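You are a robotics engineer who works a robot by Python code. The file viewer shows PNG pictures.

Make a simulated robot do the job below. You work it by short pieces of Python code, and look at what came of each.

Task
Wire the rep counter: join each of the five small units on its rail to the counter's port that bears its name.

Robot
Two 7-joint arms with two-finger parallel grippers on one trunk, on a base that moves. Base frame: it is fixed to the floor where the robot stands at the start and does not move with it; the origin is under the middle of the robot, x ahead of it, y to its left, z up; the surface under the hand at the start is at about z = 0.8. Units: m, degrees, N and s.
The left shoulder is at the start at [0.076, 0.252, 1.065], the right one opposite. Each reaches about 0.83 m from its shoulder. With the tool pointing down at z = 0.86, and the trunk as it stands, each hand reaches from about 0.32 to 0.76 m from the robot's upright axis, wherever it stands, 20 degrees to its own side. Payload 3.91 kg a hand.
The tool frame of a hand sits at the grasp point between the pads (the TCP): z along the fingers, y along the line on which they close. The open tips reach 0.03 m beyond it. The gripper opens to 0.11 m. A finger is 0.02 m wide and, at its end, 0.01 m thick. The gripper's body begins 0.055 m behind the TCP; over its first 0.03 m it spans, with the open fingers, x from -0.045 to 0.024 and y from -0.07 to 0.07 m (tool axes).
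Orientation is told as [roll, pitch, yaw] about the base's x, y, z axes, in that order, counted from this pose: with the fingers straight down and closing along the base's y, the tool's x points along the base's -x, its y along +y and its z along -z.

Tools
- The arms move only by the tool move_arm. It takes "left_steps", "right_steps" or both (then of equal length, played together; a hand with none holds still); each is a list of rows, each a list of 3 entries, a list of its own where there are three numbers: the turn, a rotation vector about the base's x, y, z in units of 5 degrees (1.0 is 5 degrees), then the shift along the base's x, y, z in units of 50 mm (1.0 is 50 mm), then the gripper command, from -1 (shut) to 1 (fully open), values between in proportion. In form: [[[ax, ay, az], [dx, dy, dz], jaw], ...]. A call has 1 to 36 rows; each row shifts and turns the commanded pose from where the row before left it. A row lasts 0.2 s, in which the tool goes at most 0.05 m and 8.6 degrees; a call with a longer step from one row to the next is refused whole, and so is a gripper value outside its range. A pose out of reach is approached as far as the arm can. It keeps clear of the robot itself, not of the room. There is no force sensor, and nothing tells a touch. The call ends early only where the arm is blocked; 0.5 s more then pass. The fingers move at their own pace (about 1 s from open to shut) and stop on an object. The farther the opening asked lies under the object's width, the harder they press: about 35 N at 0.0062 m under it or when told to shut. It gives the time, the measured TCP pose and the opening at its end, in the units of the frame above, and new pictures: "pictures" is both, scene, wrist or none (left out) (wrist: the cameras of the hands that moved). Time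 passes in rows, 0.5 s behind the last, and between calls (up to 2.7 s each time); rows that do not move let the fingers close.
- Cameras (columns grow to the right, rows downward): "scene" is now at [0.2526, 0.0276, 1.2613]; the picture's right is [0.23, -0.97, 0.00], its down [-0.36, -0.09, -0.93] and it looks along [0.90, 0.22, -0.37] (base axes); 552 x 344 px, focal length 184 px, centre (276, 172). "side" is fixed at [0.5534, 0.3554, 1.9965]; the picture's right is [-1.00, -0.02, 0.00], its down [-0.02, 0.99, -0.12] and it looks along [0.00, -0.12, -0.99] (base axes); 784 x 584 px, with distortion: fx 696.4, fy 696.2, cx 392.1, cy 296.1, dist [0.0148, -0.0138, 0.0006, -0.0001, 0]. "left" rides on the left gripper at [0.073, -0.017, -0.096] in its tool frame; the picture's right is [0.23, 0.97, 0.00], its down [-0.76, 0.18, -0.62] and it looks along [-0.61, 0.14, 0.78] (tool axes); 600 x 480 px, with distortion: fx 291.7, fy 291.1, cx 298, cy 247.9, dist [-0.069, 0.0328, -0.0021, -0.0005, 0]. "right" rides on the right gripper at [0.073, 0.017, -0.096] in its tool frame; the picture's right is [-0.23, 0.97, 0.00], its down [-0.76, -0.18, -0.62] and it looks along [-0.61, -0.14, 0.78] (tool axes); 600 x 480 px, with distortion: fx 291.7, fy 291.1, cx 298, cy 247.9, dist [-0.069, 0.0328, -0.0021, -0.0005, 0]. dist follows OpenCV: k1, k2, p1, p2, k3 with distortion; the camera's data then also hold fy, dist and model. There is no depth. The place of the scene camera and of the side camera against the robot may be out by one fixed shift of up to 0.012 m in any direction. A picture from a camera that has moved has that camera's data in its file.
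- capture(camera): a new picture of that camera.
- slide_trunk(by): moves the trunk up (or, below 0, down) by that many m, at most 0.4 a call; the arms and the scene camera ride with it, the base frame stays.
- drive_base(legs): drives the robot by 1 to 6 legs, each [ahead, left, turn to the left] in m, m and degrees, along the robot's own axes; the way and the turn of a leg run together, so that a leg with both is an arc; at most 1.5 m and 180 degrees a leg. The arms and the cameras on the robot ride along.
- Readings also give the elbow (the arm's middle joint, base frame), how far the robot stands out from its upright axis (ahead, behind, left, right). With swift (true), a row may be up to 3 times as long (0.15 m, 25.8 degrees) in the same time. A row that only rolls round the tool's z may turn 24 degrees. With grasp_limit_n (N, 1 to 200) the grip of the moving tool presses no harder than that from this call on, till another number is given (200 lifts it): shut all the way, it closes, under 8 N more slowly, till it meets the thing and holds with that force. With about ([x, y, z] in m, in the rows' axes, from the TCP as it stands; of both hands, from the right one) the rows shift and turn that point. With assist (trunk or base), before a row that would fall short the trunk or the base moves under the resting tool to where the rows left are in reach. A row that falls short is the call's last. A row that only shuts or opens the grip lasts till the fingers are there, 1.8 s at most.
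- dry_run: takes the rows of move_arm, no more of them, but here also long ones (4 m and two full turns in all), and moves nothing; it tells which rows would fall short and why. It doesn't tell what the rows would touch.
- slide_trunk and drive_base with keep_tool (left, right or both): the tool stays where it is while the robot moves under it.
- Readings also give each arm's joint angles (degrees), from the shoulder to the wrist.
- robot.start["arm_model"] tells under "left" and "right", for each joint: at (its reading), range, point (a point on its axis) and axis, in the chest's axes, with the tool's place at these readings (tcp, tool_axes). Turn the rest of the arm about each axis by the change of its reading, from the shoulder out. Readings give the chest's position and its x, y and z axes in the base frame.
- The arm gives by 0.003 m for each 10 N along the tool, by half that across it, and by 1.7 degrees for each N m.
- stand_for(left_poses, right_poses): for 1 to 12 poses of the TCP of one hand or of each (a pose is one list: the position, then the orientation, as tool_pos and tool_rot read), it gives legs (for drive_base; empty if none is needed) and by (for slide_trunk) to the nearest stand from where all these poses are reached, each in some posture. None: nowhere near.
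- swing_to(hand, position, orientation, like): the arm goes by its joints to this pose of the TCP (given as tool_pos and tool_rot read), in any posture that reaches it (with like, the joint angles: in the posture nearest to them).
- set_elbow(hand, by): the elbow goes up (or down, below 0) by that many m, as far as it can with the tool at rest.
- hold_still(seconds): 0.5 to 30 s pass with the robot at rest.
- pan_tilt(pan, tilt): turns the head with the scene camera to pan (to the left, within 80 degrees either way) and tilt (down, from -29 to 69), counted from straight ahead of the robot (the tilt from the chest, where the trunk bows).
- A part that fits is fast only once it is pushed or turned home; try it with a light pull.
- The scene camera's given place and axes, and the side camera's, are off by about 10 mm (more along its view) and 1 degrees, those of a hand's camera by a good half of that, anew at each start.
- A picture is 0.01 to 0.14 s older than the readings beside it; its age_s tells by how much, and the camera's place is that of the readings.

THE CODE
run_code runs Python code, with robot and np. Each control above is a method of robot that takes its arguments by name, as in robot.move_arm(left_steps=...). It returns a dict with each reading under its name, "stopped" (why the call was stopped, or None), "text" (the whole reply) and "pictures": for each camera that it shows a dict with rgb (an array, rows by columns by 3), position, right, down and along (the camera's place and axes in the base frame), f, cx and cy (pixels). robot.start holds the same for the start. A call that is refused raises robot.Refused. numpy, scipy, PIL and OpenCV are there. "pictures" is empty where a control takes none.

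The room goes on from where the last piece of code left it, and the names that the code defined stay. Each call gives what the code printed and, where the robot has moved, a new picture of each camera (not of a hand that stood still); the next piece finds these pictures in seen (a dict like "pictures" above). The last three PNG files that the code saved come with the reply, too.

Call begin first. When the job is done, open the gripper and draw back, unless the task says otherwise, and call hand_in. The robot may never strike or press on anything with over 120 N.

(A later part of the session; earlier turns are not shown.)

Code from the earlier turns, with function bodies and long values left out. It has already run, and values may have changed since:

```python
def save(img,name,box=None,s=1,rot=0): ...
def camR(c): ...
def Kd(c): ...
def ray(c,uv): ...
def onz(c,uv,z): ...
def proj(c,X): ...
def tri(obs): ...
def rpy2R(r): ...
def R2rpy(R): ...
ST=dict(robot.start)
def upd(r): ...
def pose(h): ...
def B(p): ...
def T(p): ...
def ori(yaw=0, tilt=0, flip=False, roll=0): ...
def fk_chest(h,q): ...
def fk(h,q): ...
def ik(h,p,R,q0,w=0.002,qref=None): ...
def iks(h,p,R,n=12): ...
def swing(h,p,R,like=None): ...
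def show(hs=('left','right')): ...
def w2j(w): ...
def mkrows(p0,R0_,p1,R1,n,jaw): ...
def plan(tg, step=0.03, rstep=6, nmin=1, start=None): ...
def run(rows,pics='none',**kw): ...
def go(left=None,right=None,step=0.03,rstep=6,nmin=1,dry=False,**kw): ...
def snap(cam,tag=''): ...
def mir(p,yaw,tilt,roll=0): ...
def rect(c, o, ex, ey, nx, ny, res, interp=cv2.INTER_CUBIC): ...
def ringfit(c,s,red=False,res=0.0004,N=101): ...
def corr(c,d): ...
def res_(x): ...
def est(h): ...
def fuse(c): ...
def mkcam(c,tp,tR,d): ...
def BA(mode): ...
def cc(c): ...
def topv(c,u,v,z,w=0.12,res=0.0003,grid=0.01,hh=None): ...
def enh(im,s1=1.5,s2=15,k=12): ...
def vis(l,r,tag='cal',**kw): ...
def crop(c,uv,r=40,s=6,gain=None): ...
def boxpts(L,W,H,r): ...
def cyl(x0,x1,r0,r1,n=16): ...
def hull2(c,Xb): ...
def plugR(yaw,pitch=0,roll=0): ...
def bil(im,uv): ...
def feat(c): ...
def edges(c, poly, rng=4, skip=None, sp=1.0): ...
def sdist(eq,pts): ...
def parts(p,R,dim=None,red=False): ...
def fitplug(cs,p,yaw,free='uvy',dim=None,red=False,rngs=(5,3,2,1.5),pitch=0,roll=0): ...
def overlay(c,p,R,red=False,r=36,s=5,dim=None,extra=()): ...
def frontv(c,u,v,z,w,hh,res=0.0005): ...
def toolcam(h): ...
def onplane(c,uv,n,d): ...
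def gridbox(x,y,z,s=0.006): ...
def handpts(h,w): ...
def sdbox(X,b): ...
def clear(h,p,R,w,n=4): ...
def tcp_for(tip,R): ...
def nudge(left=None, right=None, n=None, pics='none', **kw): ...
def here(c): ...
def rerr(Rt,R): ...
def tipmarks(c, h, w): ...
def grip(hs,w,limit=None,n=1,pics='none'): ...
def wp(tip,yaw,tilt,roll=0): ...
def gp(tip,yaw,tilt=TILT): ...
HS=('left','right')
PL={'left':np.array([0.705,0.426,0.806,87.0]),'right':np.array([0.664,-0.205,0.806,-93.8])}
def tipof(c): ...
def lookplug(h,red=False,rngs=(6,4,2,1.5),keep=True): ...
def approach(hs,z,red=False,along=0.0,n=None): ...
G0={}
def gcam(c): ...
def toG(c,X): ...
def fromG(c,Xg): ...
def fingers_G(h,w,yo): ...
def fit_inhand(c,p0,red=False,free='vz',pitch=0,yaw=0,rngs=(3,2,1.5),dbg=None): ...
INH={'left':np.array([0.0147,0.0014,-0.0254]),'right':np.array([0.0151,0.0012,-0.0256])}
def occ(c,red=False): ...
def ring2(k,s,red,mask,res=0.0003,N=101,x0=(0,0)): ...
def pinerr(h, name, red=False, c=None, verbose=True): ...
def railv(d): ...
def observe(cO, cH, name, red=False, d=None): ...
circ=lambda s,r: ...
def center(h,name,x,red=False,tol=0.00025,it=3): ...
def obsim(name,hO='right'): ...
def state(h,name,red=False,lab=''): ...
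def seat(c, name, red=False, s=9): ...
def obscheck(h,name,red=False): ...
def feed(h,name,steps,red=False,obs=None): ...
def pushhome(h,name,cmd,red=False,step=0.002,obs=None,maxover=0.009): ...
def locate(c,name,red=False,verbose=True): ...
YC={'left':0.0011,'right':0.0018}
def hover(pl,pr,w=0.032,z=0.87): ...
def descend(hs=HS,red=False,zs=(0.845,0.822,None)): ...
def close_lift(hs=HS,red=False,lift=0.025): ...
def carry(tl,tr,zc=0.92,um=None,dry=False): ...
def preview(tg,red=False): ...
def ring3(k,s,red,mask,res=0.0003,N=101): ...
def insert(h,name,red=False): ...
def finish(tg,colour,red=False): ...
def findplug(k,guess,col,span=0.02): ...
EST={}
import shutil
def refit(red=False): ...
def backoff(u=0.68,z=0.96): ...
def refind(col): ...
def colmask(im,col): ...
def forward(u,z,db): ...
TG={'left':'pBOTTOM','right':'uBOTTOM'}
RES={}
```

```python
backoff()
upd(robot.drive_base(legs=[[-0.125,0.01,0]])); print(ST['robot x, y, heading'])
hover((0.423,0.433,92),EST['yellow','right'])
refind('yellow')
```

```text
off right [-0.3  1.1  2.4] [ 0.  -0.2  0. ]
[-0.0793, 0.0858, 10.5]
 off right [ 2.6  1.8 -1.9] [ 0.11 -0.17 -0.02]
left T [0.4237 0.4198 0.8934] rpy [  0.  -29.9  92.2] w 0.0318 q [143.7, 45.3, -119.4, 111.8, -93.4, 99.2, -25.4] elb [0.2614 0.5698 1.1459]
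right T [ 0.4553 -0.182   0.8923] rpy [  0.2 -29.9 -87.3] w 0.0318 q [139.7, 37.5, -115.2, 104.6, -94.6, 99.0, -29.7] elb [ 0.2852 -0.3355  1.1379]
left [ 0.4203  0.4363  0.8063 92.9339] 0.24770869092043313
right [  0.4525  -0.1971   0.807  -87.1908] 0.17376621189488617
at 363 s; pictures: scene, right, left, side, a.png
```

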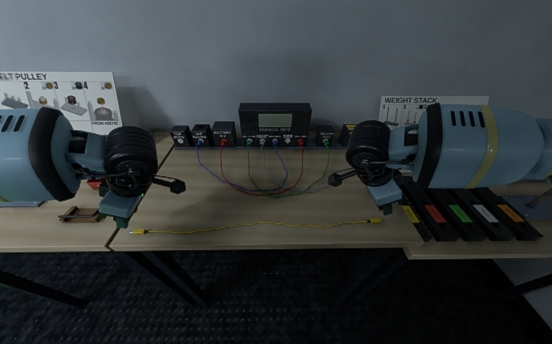

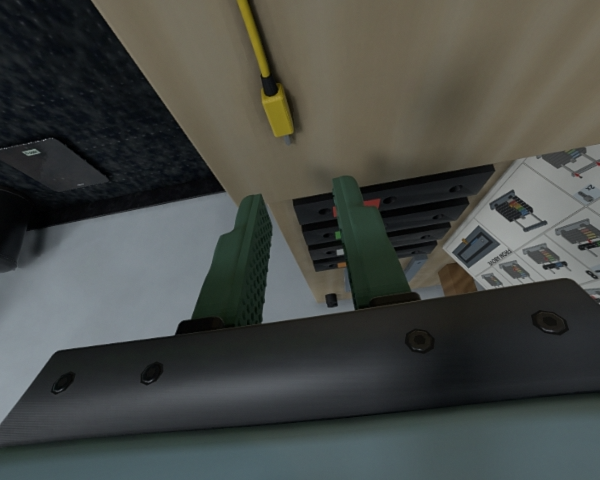

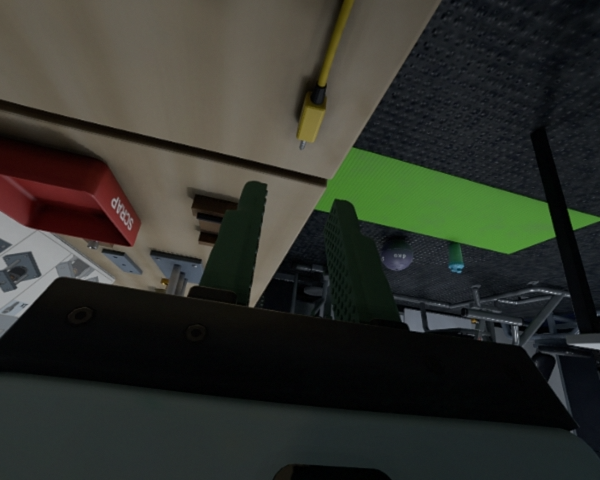

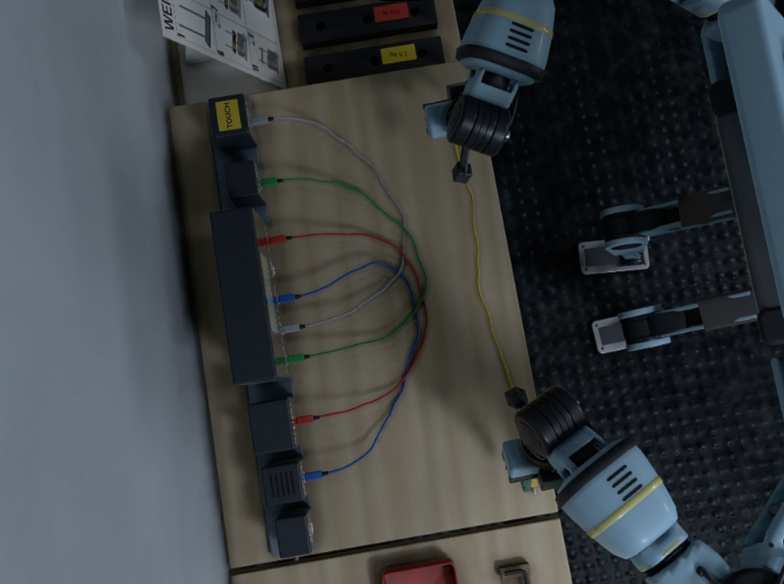

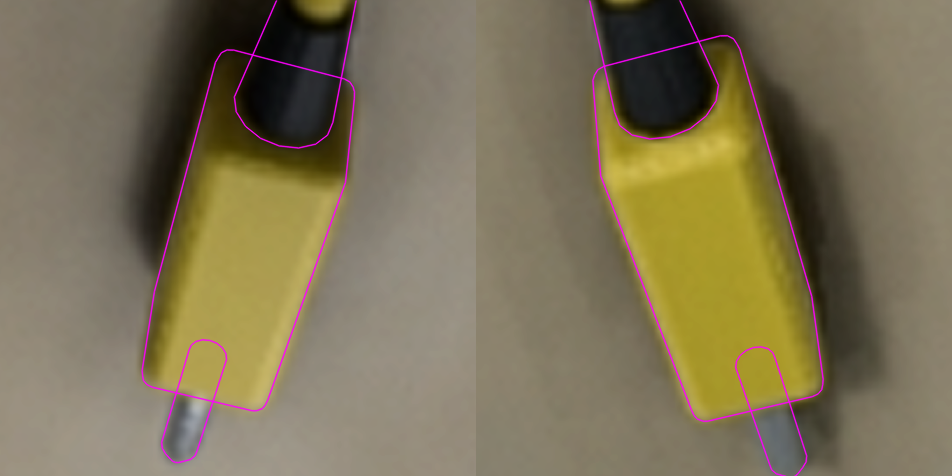

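```python
descend(); shutil.copy('a.png','b.png')
ok=all(np.abs(toG(G0[h][0],G0[h][1][:3])-[0.0135,YC[h],-0.0248]).max()<0.003 for h in HS); print('ok',ok)
if ok: close_lift()
```

```text
left plug [ 0.4203  0.4363  0.8063 93.0094] e 0.28 tip [0.4213 0.4341 0.8691] rot [0.06 0.01 0.82]
right plug [  0.4525  -0.1971   0.807  -87.1905] e 0.17 tip [ 0.4578 -0.1969  0.8683] rot [-0.11  0.16 -0.  ]
left plug [ 0.4202  0.4362  0.8063 93.1483] e 0.28 tip [0.4212 0.4352 0.8448] rot [0.   0.01 0.42]
right plug [  0.4525  -0.196    0.807  -87.3167] e 0.17 tip [ 0.4514 -0.1969  0.8461] rot [-0.1   0.16 -0.1 ]
left plug [ 0.4206  0.4349  0.8063 93.2396] e 0.23 tip [0.42   0.4352 0.8205] rot [ 0.07 -0.1   0.02]
right plug [  0.4532  -0.1979   0.807  -87.0023] e 0.20 tip [ 0.4531 -0.1976  0.822 ] rot [ 0.19 -0.18  0.23]
left plug [ 0.4205  0.436   0.8063 92.7253] e 0.25 tip [0.4211 0.437  0.8077] rot [ 0.05 -0.08 -0.55]
left G by last [ 0.013   0.0017 -0.0256] G by mean [ 0.0129  0.0019 -0.0256]
right plug [  0.4545  -0.1977   0.807  -86.6231] e 0.13 tip [ 0.4535 -0.1952  0.8068] rot [ 0.2  -0.17  0.61]
right G by last [ 0.0165  0.0026 -0.024 ] G by mean [ 0.0158  0.0009 -0.024 ]
ok False
at 367 s; pictures: scene, right, left, side, a.png, b.png
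```

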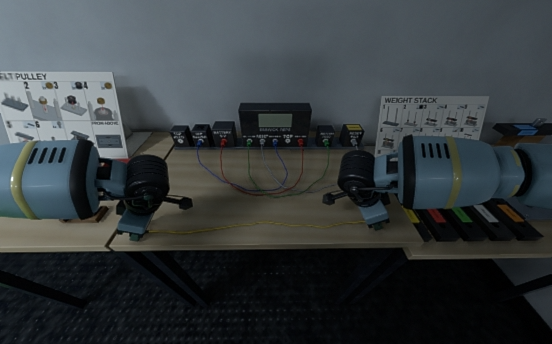

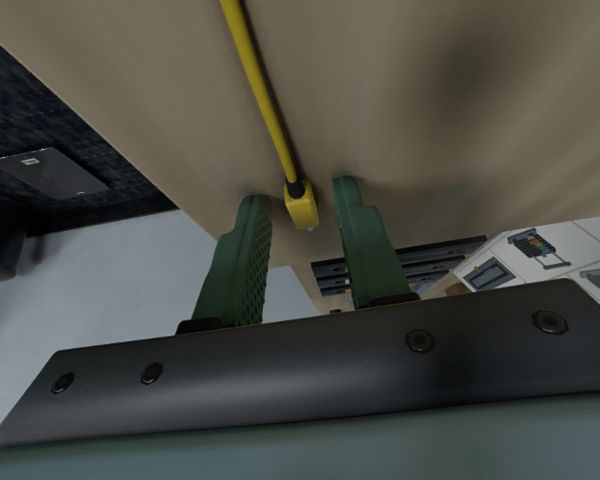

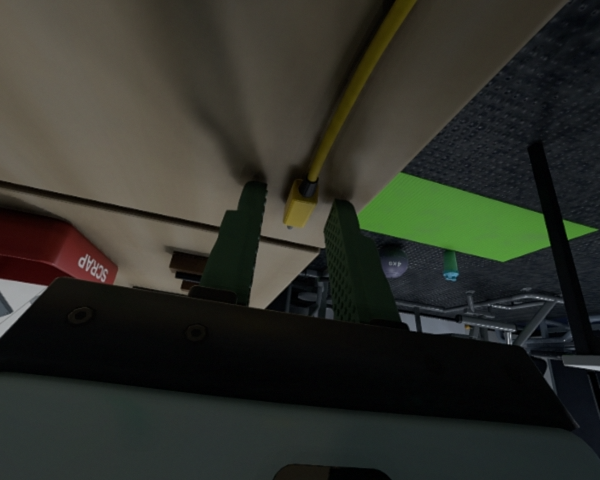

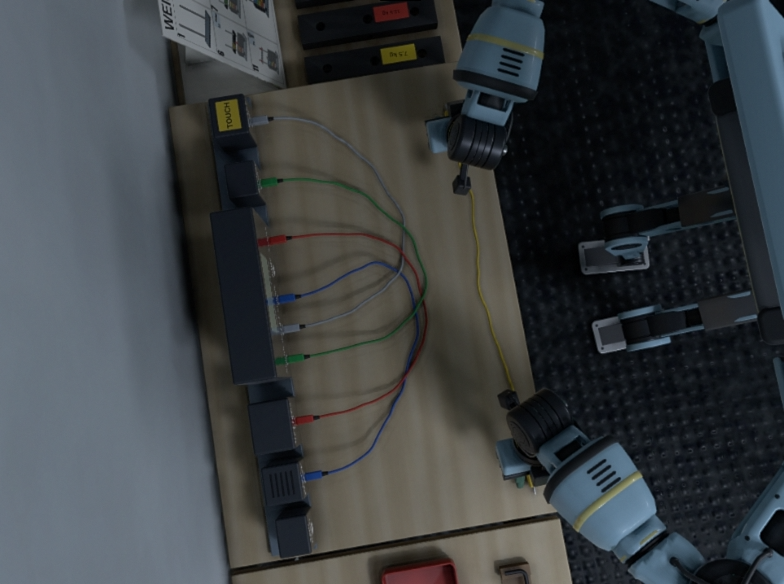

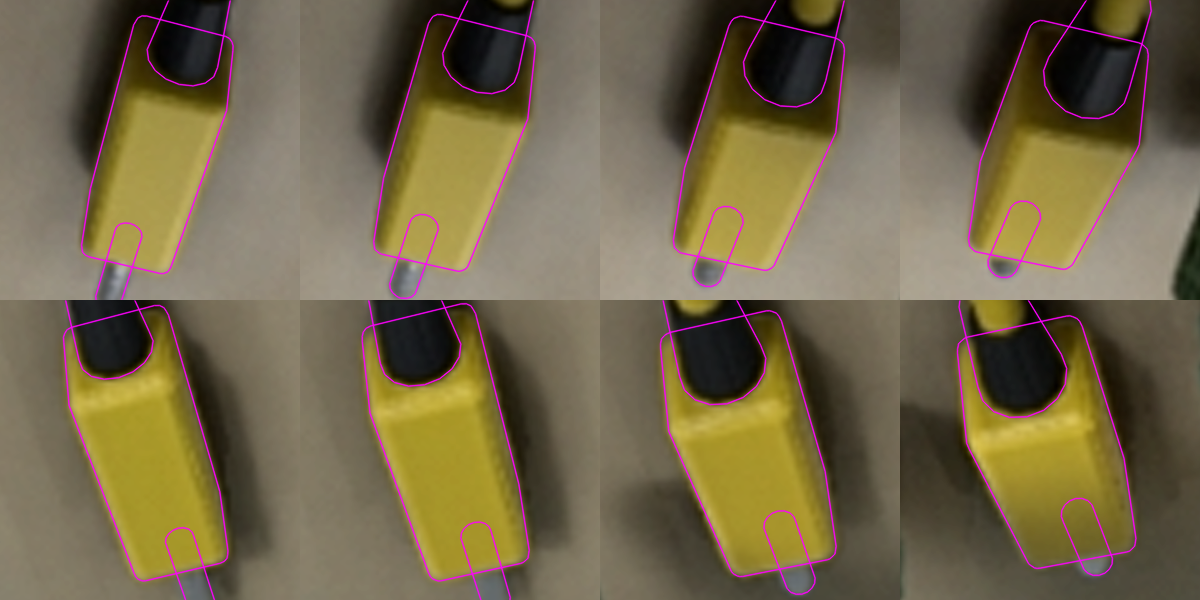

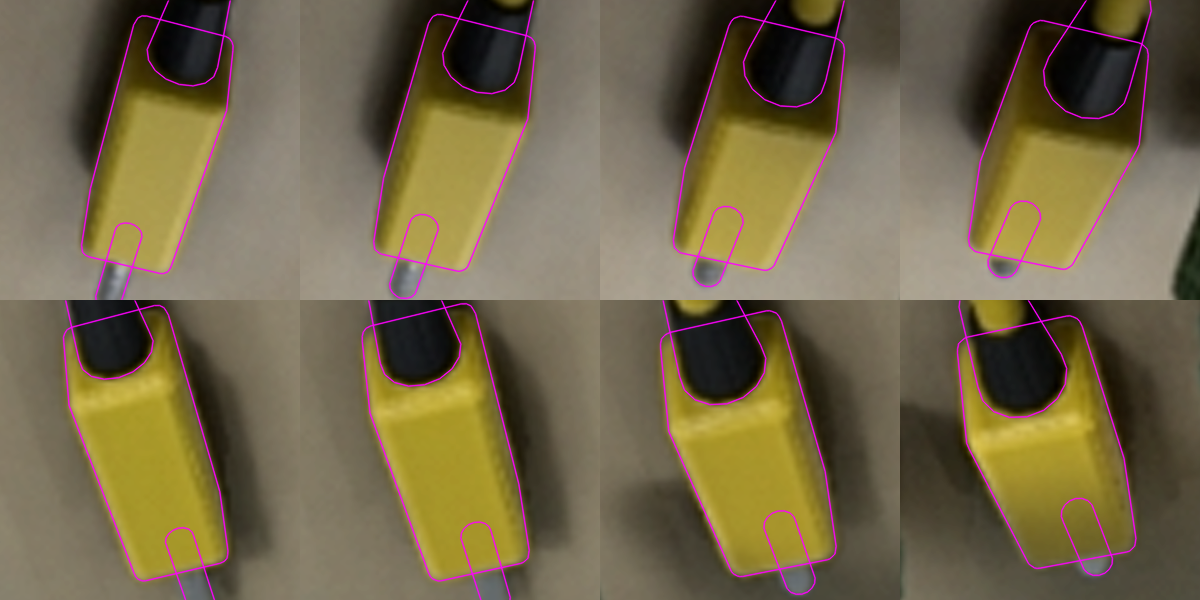

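```python
nudge(right=(0,-0.002,0.0005),n=2)
c,v,im=lookplug('right',rngs=(3,2,1.5)); G0['right']=(c,v,PL['right'].copy()); print(toG(c,v[:3]),toG(c,PL['right'][:3]))
ok=all(np.abs(toG(G0[h][0],G0[h][1][:3])-[0.0135,YC[h],-0.0248]).max()<0.003 for h in HS); print('ok',ok)
if ok: close_lift()
```

```text
right plug [  0.4532  -0.1973   0.807  -86.3967] e 0.14 tip [ 0.4523 -0.1957  0.8077] rot [ 0.22 -0.12  0.8 ]
[ 0.0157  0.0026 -0.025 ] [ 0.0153  0.0022 -0.025 ]
ok True
widths [0.0106, 0.0109]
left pre [ 0.013   0.0011 -0.0256] fit [ 0.013   0.0012 -0.0261] e 0.28 pitch fit [-0.0258  0.     -1.8579]
right pre [ 0.0155  0.0018 -0.0249] fit [ 0.0155  0.0018 -0.0248] e 0.13 pitch fit [-0.0245  0.     -2.0892]
widths [0.0106, 0.0109] {'left': array([ 0.013 ,  0.0011, -0.0261]), 'right': array([ 0.0155,  0.0018, -0.0248])}
at 371 s; pictures: scene, right, left, side, a.png
```

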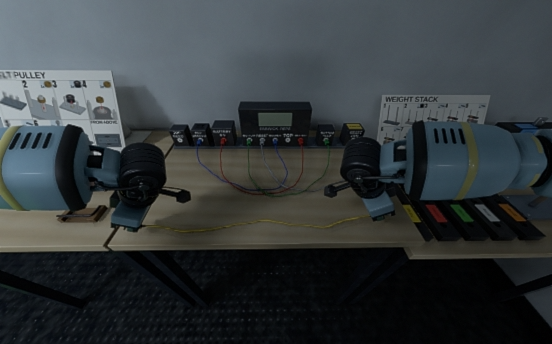

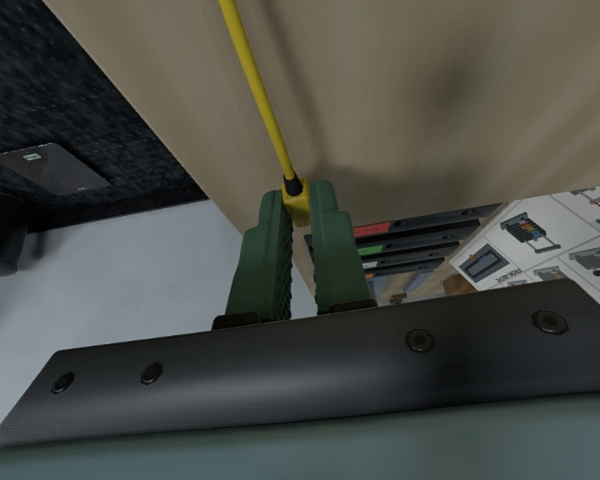

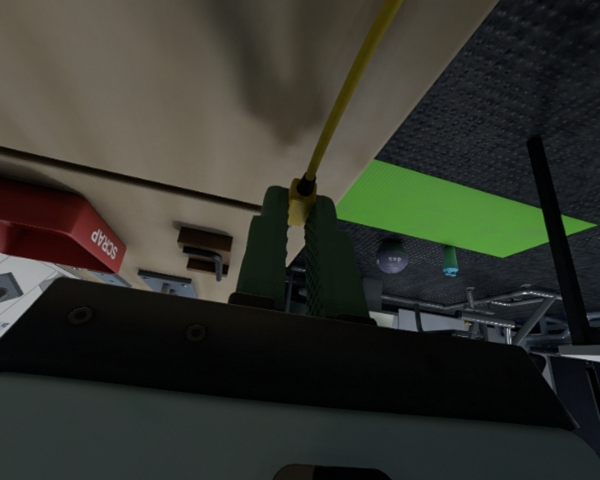

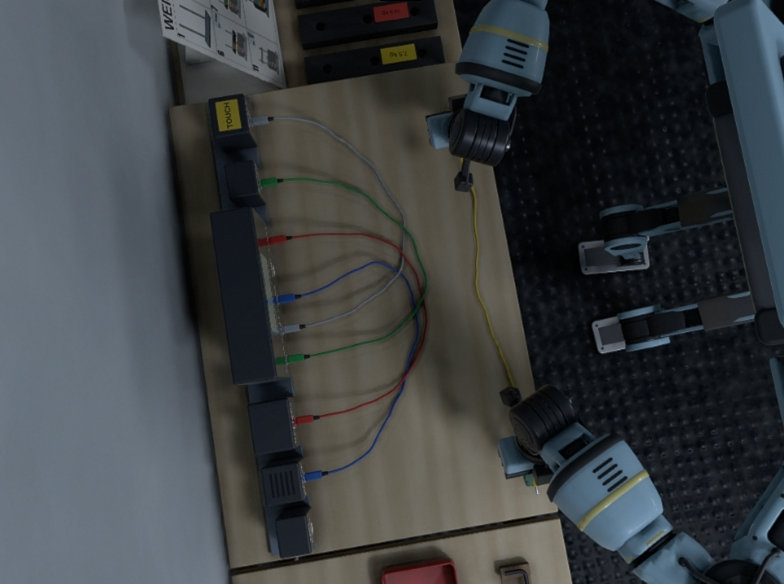

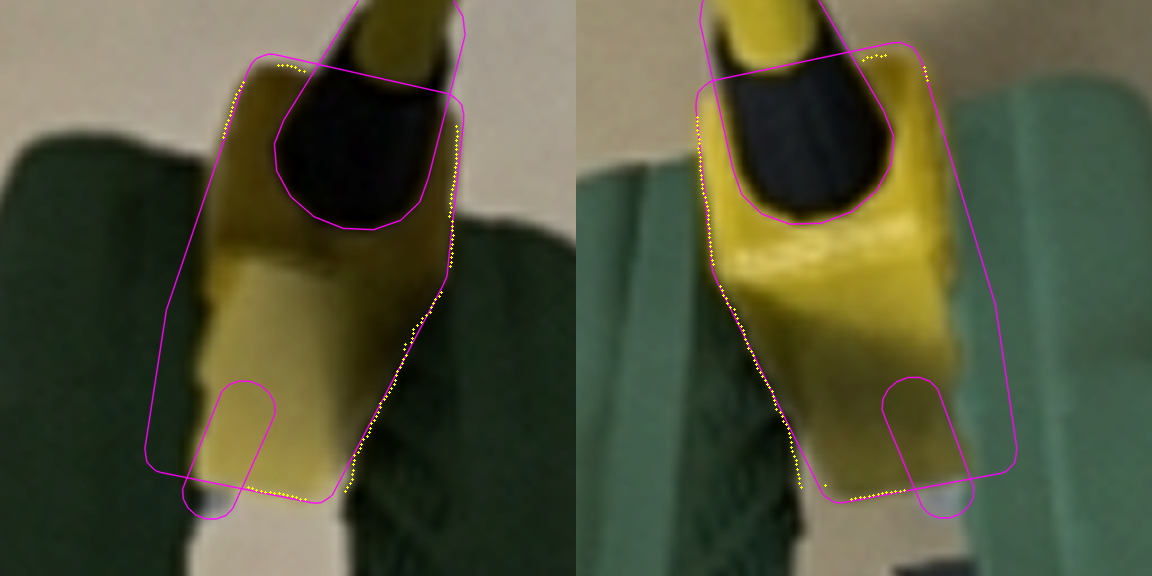

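```python
forward(0.49,0.91,0.125)
TG={'left':'uTOP','right':'pTOP'}
carry(TG['left'],TG['right'],zc=0.94,um=0.67)
refit()
```

```text
off left [ 1.1 -2.7  2. ] [0.22 0.03 0.04]
[0.0485, 0.1112, 10.5]
every row is in reach
 off left [-5.3  0.9  1.4] [-0.26 -0.3  -0.11]
 off right [-4.6  0.1  2.1] [ 0.26 -0.2  -0.01]
left T [0.7057 0.4512 0.8906] rpy [ -0.3 -30.3   0.4] w 0.0106 q [138.0, 56.3, -113.2, 95.8, -103.7, 56.3, -133.9] elb [0.353  0.6151 1.1076]
right T [0.7064 0.0305 0.8913] rpy [  0.3 -30.2   0.2] w 0.0109 q [134.2, 18.3, -108.1, 87.8, -107.7, 65.8, -104.6] elb [ 0.4606 -0.2305  1.1208]
left INH [ 0.013   0.0011 -0.0261] vz [ 0.013   0.0013 -0.0257] vzp [ 0.013   0.0013 -0.0256] pitch -0.9 e 0.14 front z -0.0258
right INH [ 0.0155  0.0018 -0.0248] vz [ 0.0155  0.0019 -0.0248] vzp [ 0.0155  0.0019 -0.0247] pitch -0.6 e 0.17 front z -0.0249
at 380 s; pictures: scene, right, left, side, a.png
```

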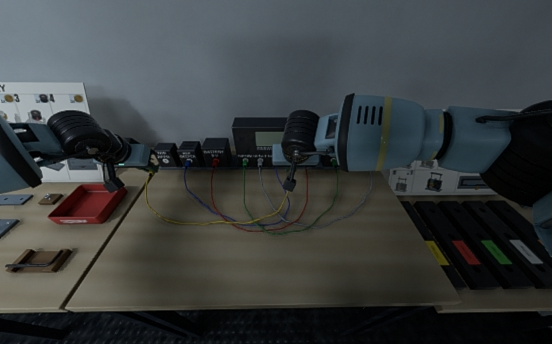

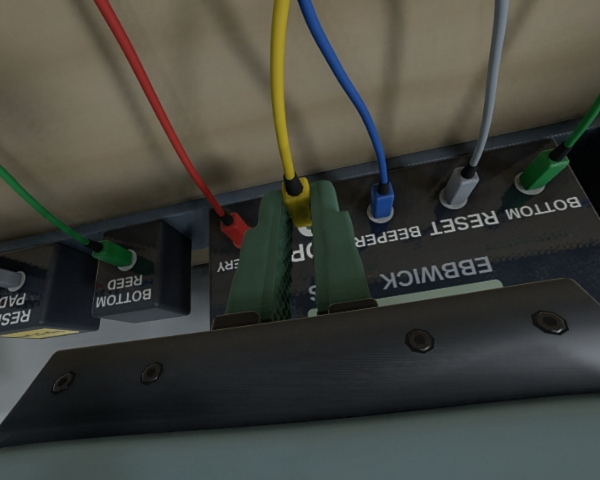

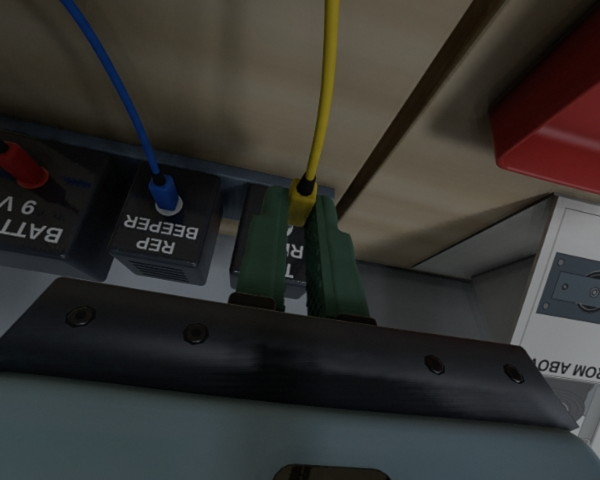

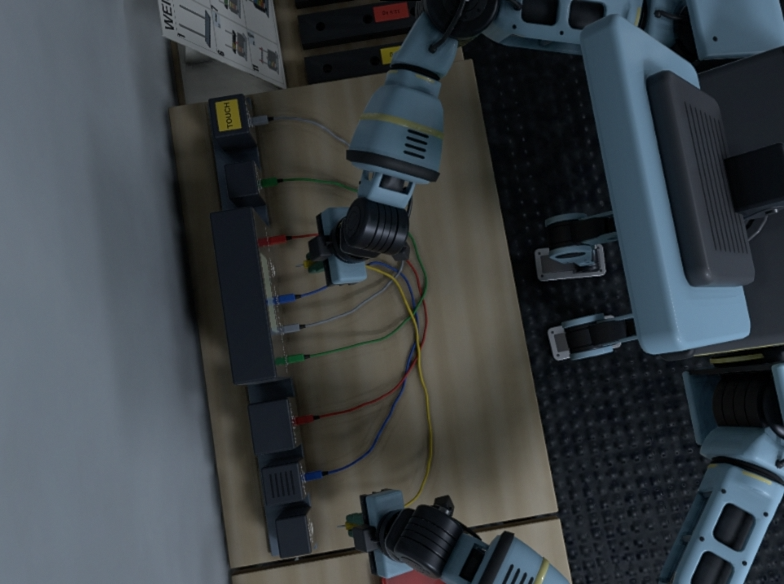

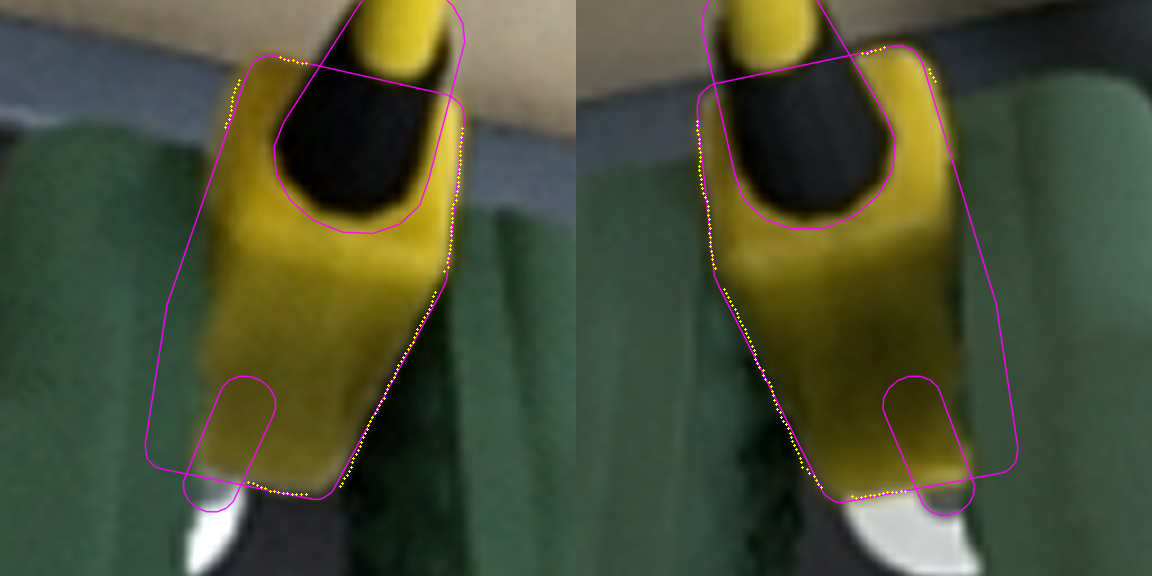

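```python
INH['left']=np.array([0.0128,0.0011,-0.0256]);INH['right']=np.array([0.0153,0.0018,-0.0248])
preview(TG)
for h,n in TG.items():
    center(h,n,-0.003,it=4,tol=0.0004); pinerr(h,n)
```

```text
rings [('uTOP', 0.6, [-0.1, 0.04]), ('uBEEPER', 0.48, [0.19, 0.16])] e [-0.33  0.02  0.09] chi 0.4
left uTOP pin-socket mm [-13.02  -3.98  -2.54] rot [-0.24 -0.36 -0.41]
  rings [('pRESET', 0.49, [-0.53, -0.08]), ('pBEEPER', 0.46, [-0.28, 0.01]), ('pTOP', 0.7, [-0.09, 0.28])] e [-0.52  0.17 -0.01] chi 0.5
right pTOP pin-socket mm [-13.2    2.72  -3.24] rot [-0.28  0.19 -0.05]
left at [-13.03  -3.98  -2.54] rot [-0.24 -0.36 -0.41]
left at [-3.41 -0.57  0.66] rot [-0.1   0.08  0.22]
left at [-3.45  0.5   0.8 ] rot [-0.15  0.22  0.22]
left at [-2.61 -0.25 -1.  ] rot [-0.17  0.19  0.18]
  rings [('uBEEPER', 0.49, [-0.22, 0.7])] e [-0.19  0.26 -0.53] chi 0.2
left uTOP pin-socket mm [-2.65 -0.26  0.79] rot [-0.2   0.18  0.18]
right at [-13.3    2.78  -3.15] rot [-0.28  0.18 -0.04]
right at [-3.21  0.76  0.16] rot [-0.26  0.17 -0.09]
right at [-2.32 -0.42  0.34] rot [-0.25  0.24 -0.07]
right at [-4.   -0.73 -0.1 ] rot [-0.28  0.17 -0.13]
  rings [('pRESET', 0.5, [0.23, 0.73]), ('pBEEPER', 0.51, [0.25, 0.85])] e [-0.21 -0.29 -0.67] chi 0.4
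right pTOP pin-socket mm [-2.73 -0.8   0.27] rot [-0.39  0.06 -0.12]
at 389 s; pictures: scene, right, left, side, b.png
```

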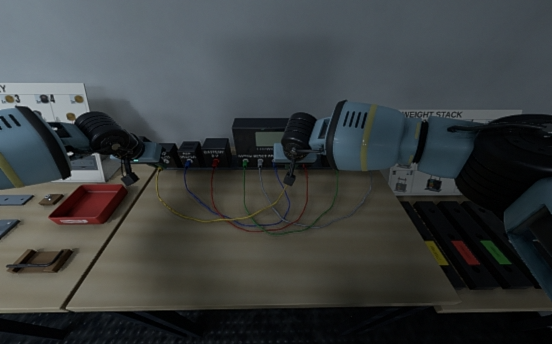

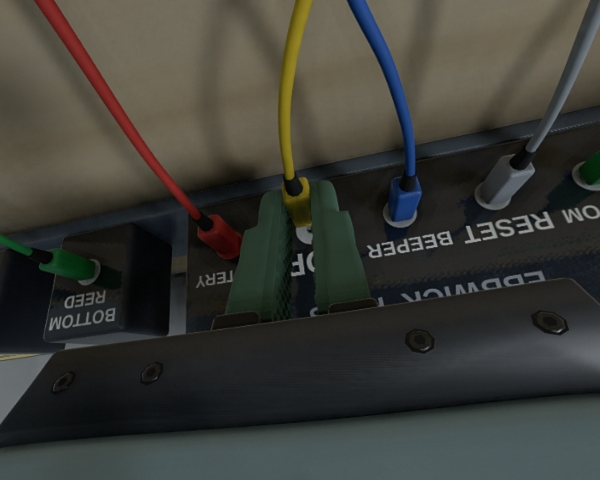

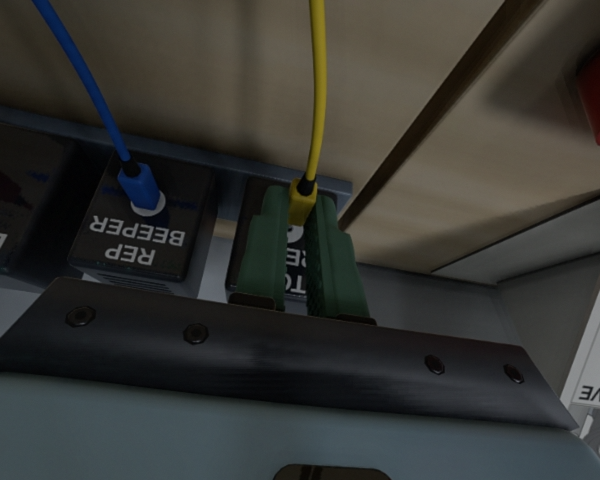

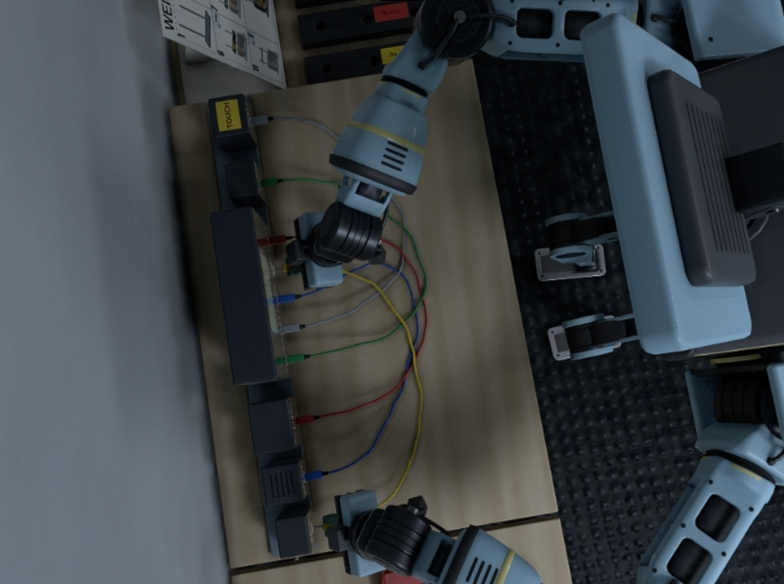

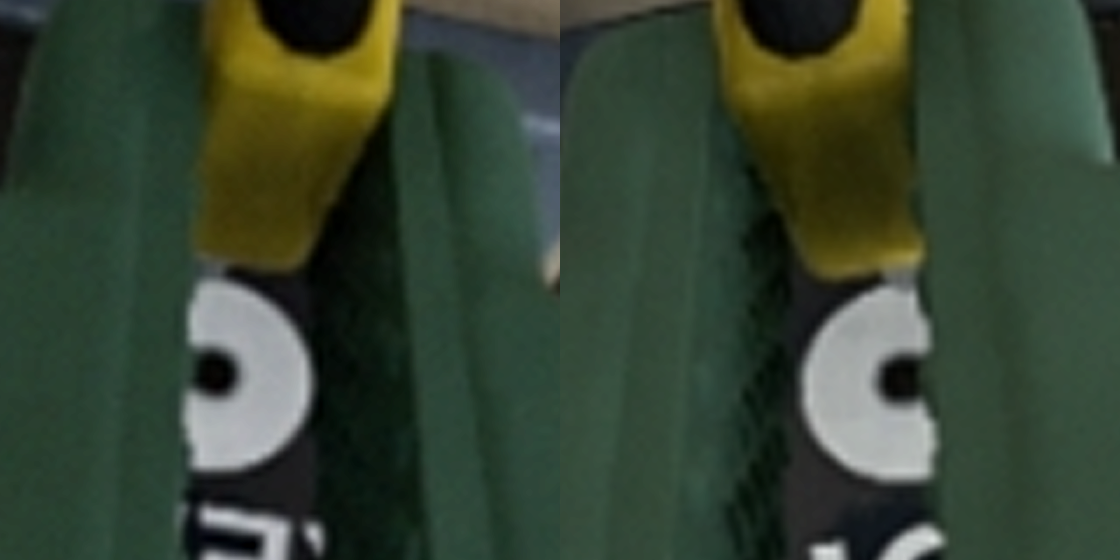

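```python
RES={}
for h,n in TG.items(): RES[h]=insert(h,n)
save(np.vstack([RES[h][3] for h in TG]),'a.png'); print([RES[h][0] for h in TG])
```

```text
left uTOP -1.2:(-1.2 -0.4 0.6) 0.3:(0.1 -0.3 -0.5) 1.8:(1.8 -0.4 -0.5) 3.8:(2.9 0.1 0.3) 5.8:(5.2 -0.3 -0.2) 7.8:(7.0 0.0 0.2) 9.8:(7.4 0.2 0.7) 11.8:(7.9 0.2 0.5) 13.8:(10.0 -0.2 -0.0) 15.8:(12.7 -0.1 0.1) 17.8:(14.2 -0.4 -0.1) 19.8:(14.4 -0.1 -0.1)
right pTOP -1.7:(-0.3 0.1 -0.6) -0.2:(0.9 0.5 -0.2) 1.3:(1.4 -0.2 0.2) 3.3:(2.9 -0.2 0.1) 5.3:(4.3 -0.1 0.0) 7.3:(6.2 -0.1 -0.0) 9.3:(7.3 -0.2 0.1) 11.3:(8.9 -0.1 -0.0) 13.3:(9.6 -0.1 0.0) 15.3:(12.2 -0.1 -0.0) 17.3:(13.8 -0.1 -0.1) 19.3:(13.7 -0.1 -0.1)
[True, True]
at 404 s; pictures: scene, right, left, side, a.png
```

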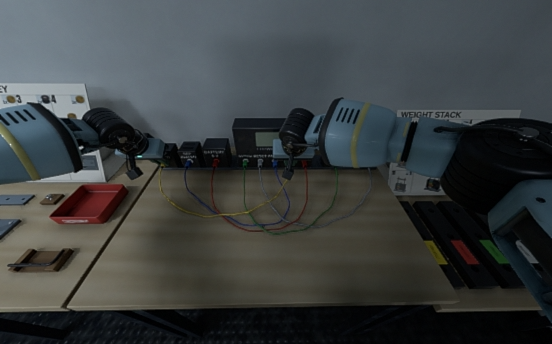

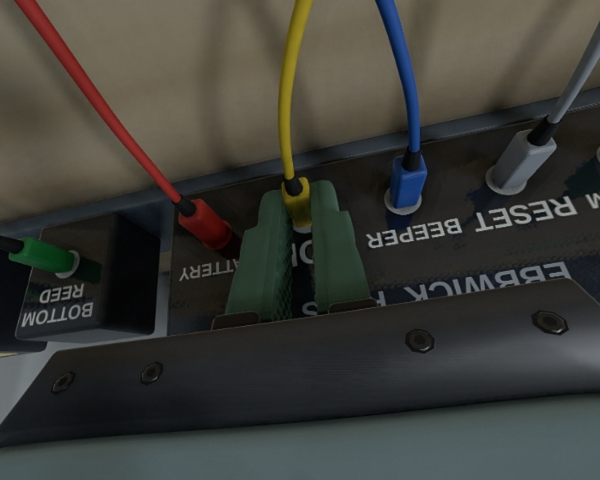

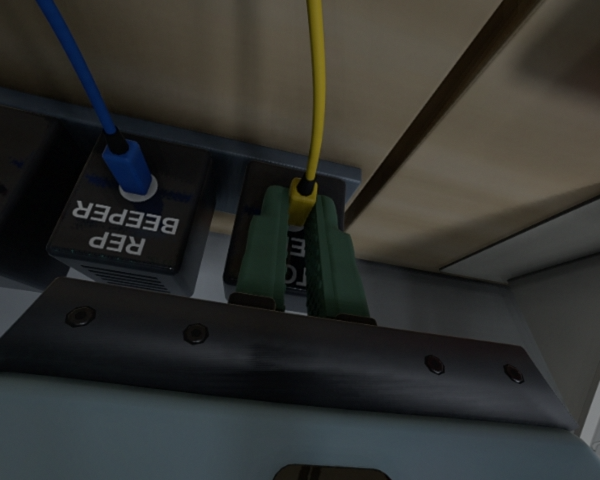

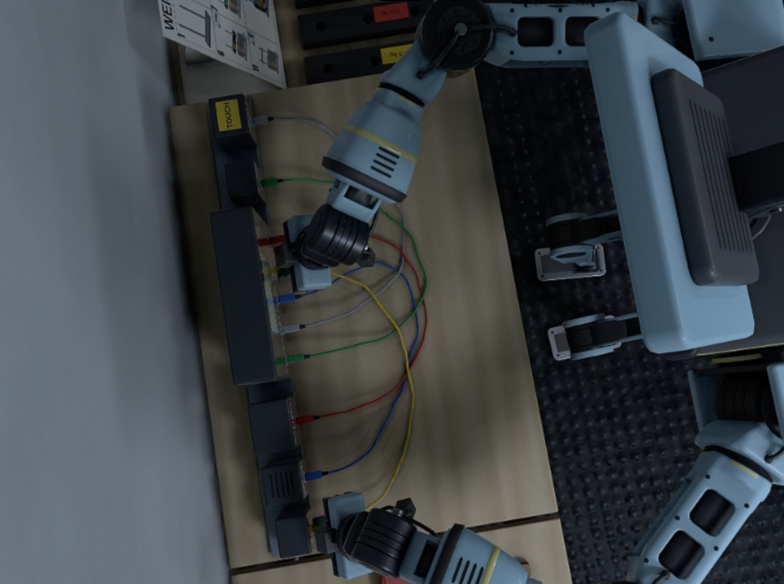

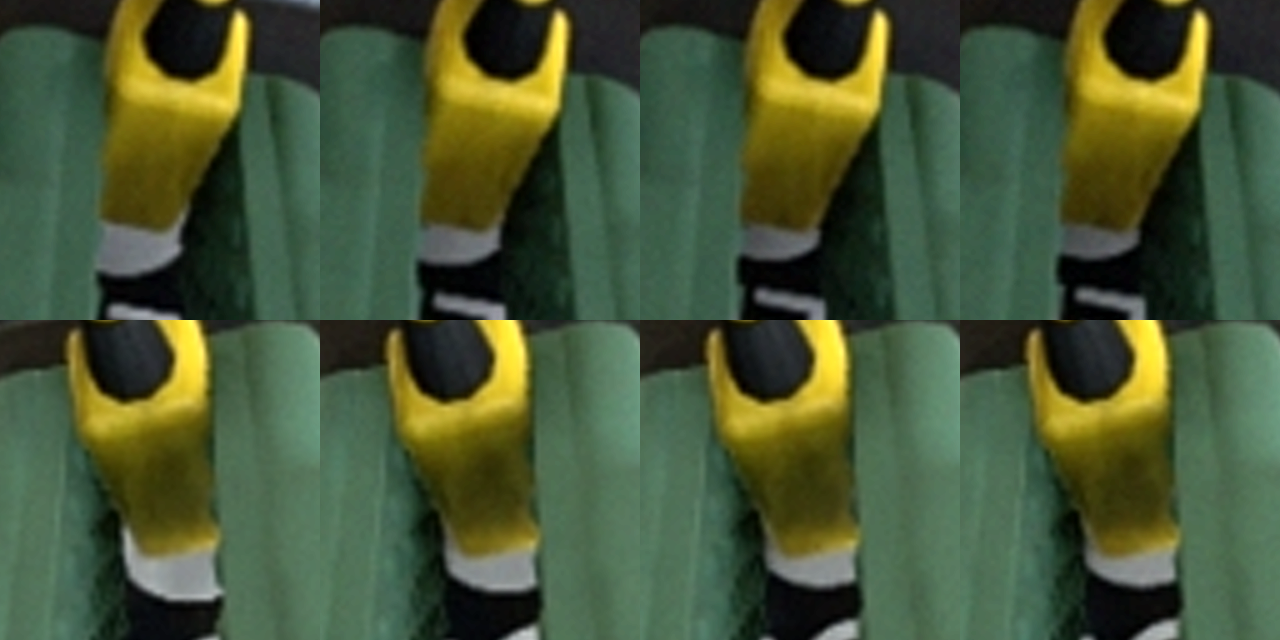

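```python
finish(TG,'yellow')
```

```text
left relaxed [14.62 -0.29 -0.1 ]
right relaxed [13.55 -0.12 -0.04]
left pulled [14.55 -0.23  0.05]
right pulled [14.11 -0.01 -0.18]
uTOP seat offset mm [-0.45  0.12  0.  ] e 0.32
pTOP seat offset mm [-0.52  0.26  0.  ] e 0.30
at 411 s; pictures: scene, right, left, side, a.png
```

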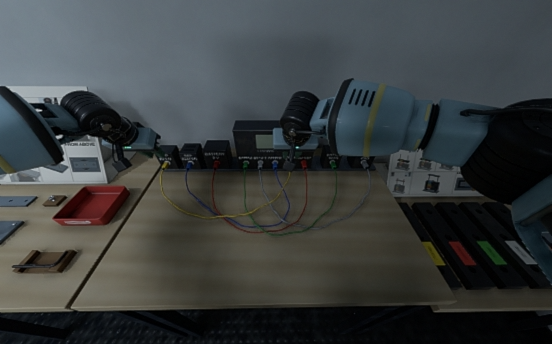

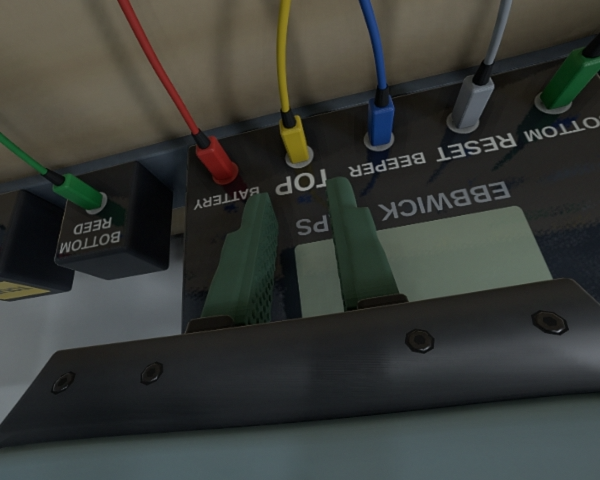

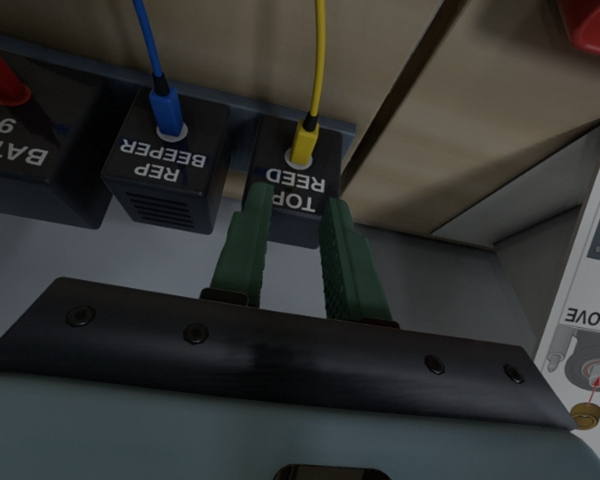

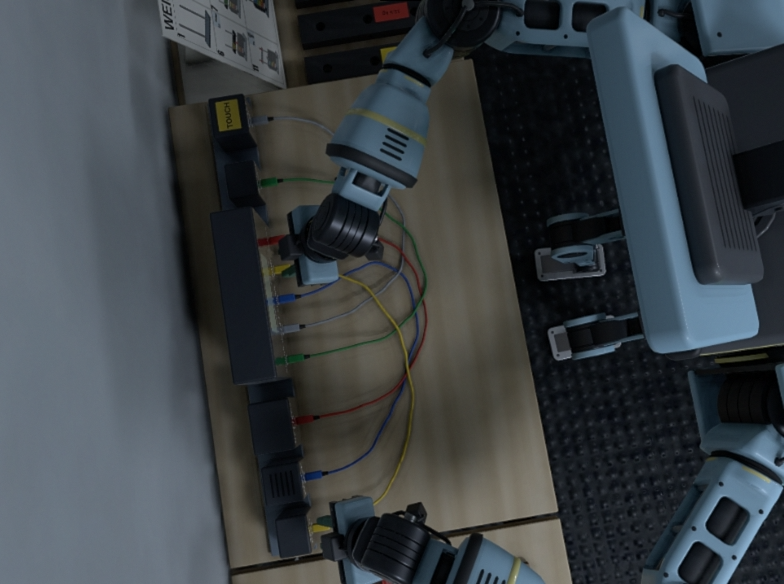

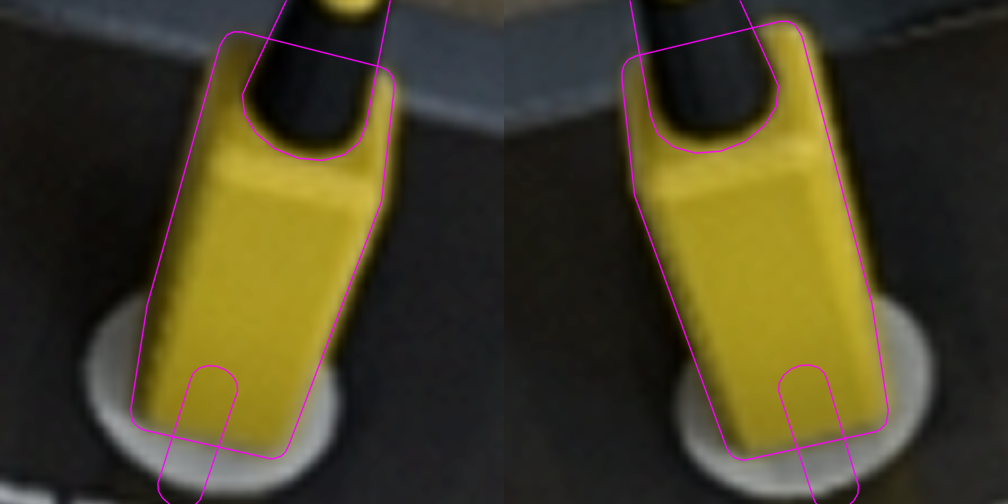

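```python
nudge(right=(-0.06,0,0.05),n=4)
INH['left']=np.array([0.0135,0.0011,-0.0248])
nudge(left=(0,-0.08,0),n=5)
d,re,c=pinerr('left','uBEEPER'); nudge(left=(railv(np.array([0.0135,0,0.018])-d),re),n=4)
d,re,c=pinerr('left','uBEEPER'); nudge(left=railv(np.array([0.0135,0,0.0])-d),n=4)
d,re,c=pinerr('left','uBEEPER')
if np.abs(d[1:]).max()>0.0005:
    nudge(left=railv(-d*[0,1,1]*0.8),n=2); d,re,c=pinerr('left','uBEEPER')
save(seat(c,'uBEEPER'),'a.png')
```

```text
rings [('uTOP', 0.5, [-0.29, -0.29]), ('uBEEPER', 0.52, [-0.33, -0.08]), ('uBATTERY', 0.49, [-0.29, 0.06])] e [-0.    0.32  0.1 ] chi 0.3
left uBEEPER pin-socket mm [ 1.68  0.35 51.99] rot [-0.22  0.01  0.16]
  rings [('uTOP', 0.49, [-0.06, -0.39]), ('uBEEPER', 0.5, [0.22, -0.16]), ('uBATTERY', 0.51, [0.6, 0.11])] e [-0.44 -0.27  0.43] chi 0.3
left uBEEPER pin-socket mm [13.5  -0.69 17.31] rot [-0.15 -0.02  0.12]
  rings [('uTOP', 0.51, [-0.5, -0.29]), ('uBEEPER', 0.34, [-0.45, -0.18]), ('uBATTERY', 0.49, [-0.39, 0.06])] e [-0.07  0.42  0.18] chi 0.3
left uBEEPER pin-socket mm [13.34 -0.21 -0.24] rot [-0.17 -0.02  0.17]
uBEEPER seat offset mm [-1.74 -0.29  0.  ] e 0.41
at 417 s; pictures: scene, right, left, side, a.png
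```

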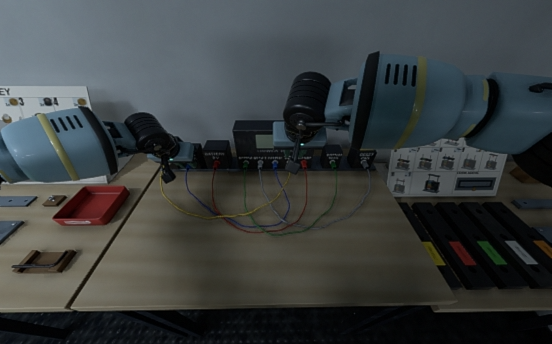

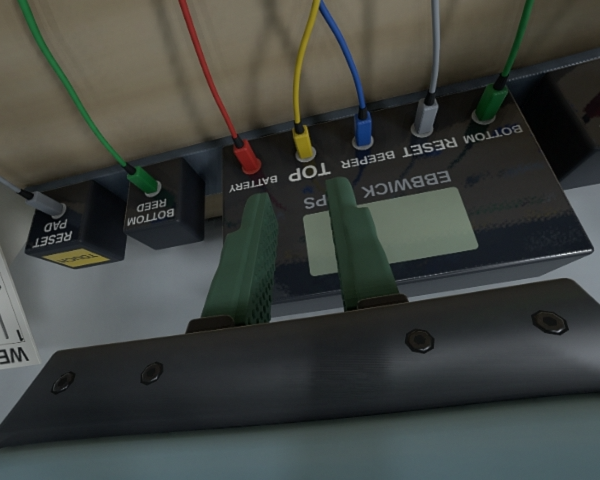

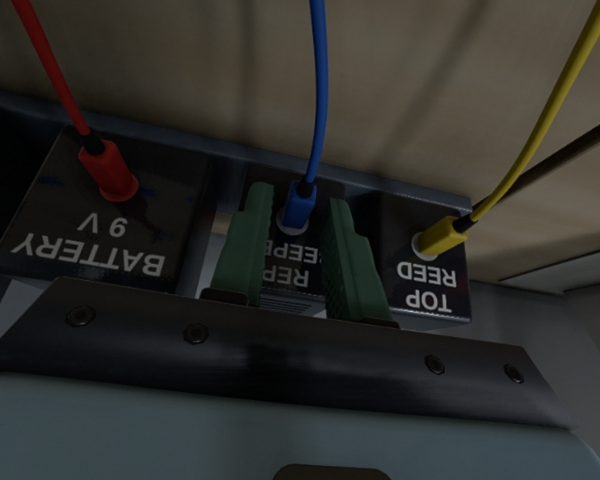

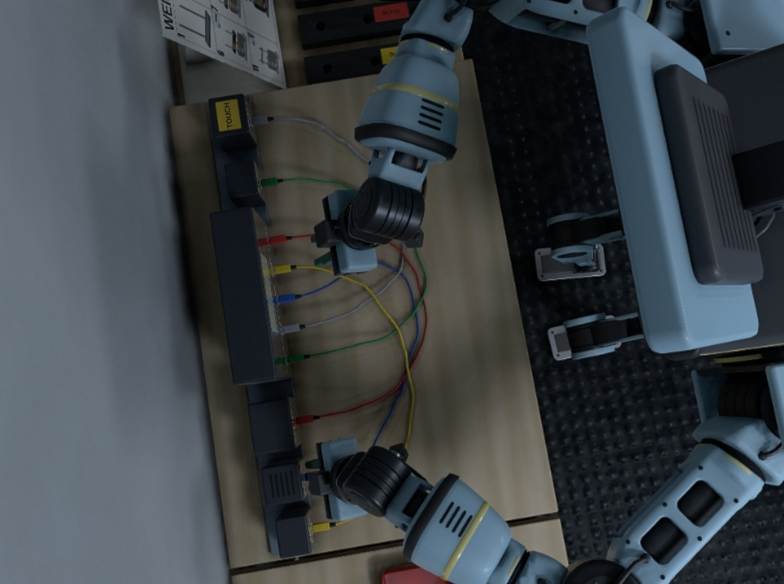

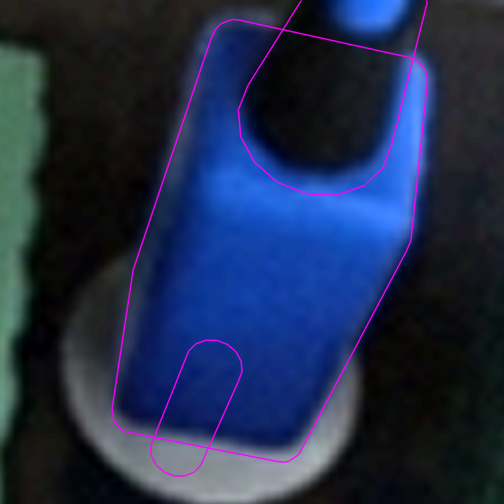

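```python
grip(['left'],0,limit=15,n=1); grip(['left'],0,limit=200,n=2)
print('gripped',(pinerr('left','uBEEPER',verbose=False)[0]*1000).round(2),ST['left_width'])
for i in range(3):
    nudge(left=railv((0.002,0,0)),n=2); print((pinerr('left','uBEEPER',verbose=False)[0]*1000).round(2))
nudge(left=railv((-0.0055,0,0)),n=3); print('relaxed',(pinerr('left','uBEEPER',verbose=False)[0]*1000).round(2))
grip(['left'],0.026,n=2); c=snap('left'); t=[seat(c,'uBEEPER')]
nudge(left=(-0.01,0,0.05),n=5); t.append(seat(snap('left'),'uBEEPER')); save(np.hstack(t),'a.png')
```

```text
gripped [13.42 -0.05 -0.37] 0.0105
[13.4   0.02 -0.38]
[13.31  0.01 -0.38]
[13.73  0.08 -0.51]
relaxed [13.5   0.02 -0.31]
uBEEPER seat offset mm [-1.48 -0.16  0.  ] e 0.41
uBEEPER seat offset mm [-0.86  0.26  0.  ] e 0.21
at 424 s; pictures: scene, left, side, a.png
```

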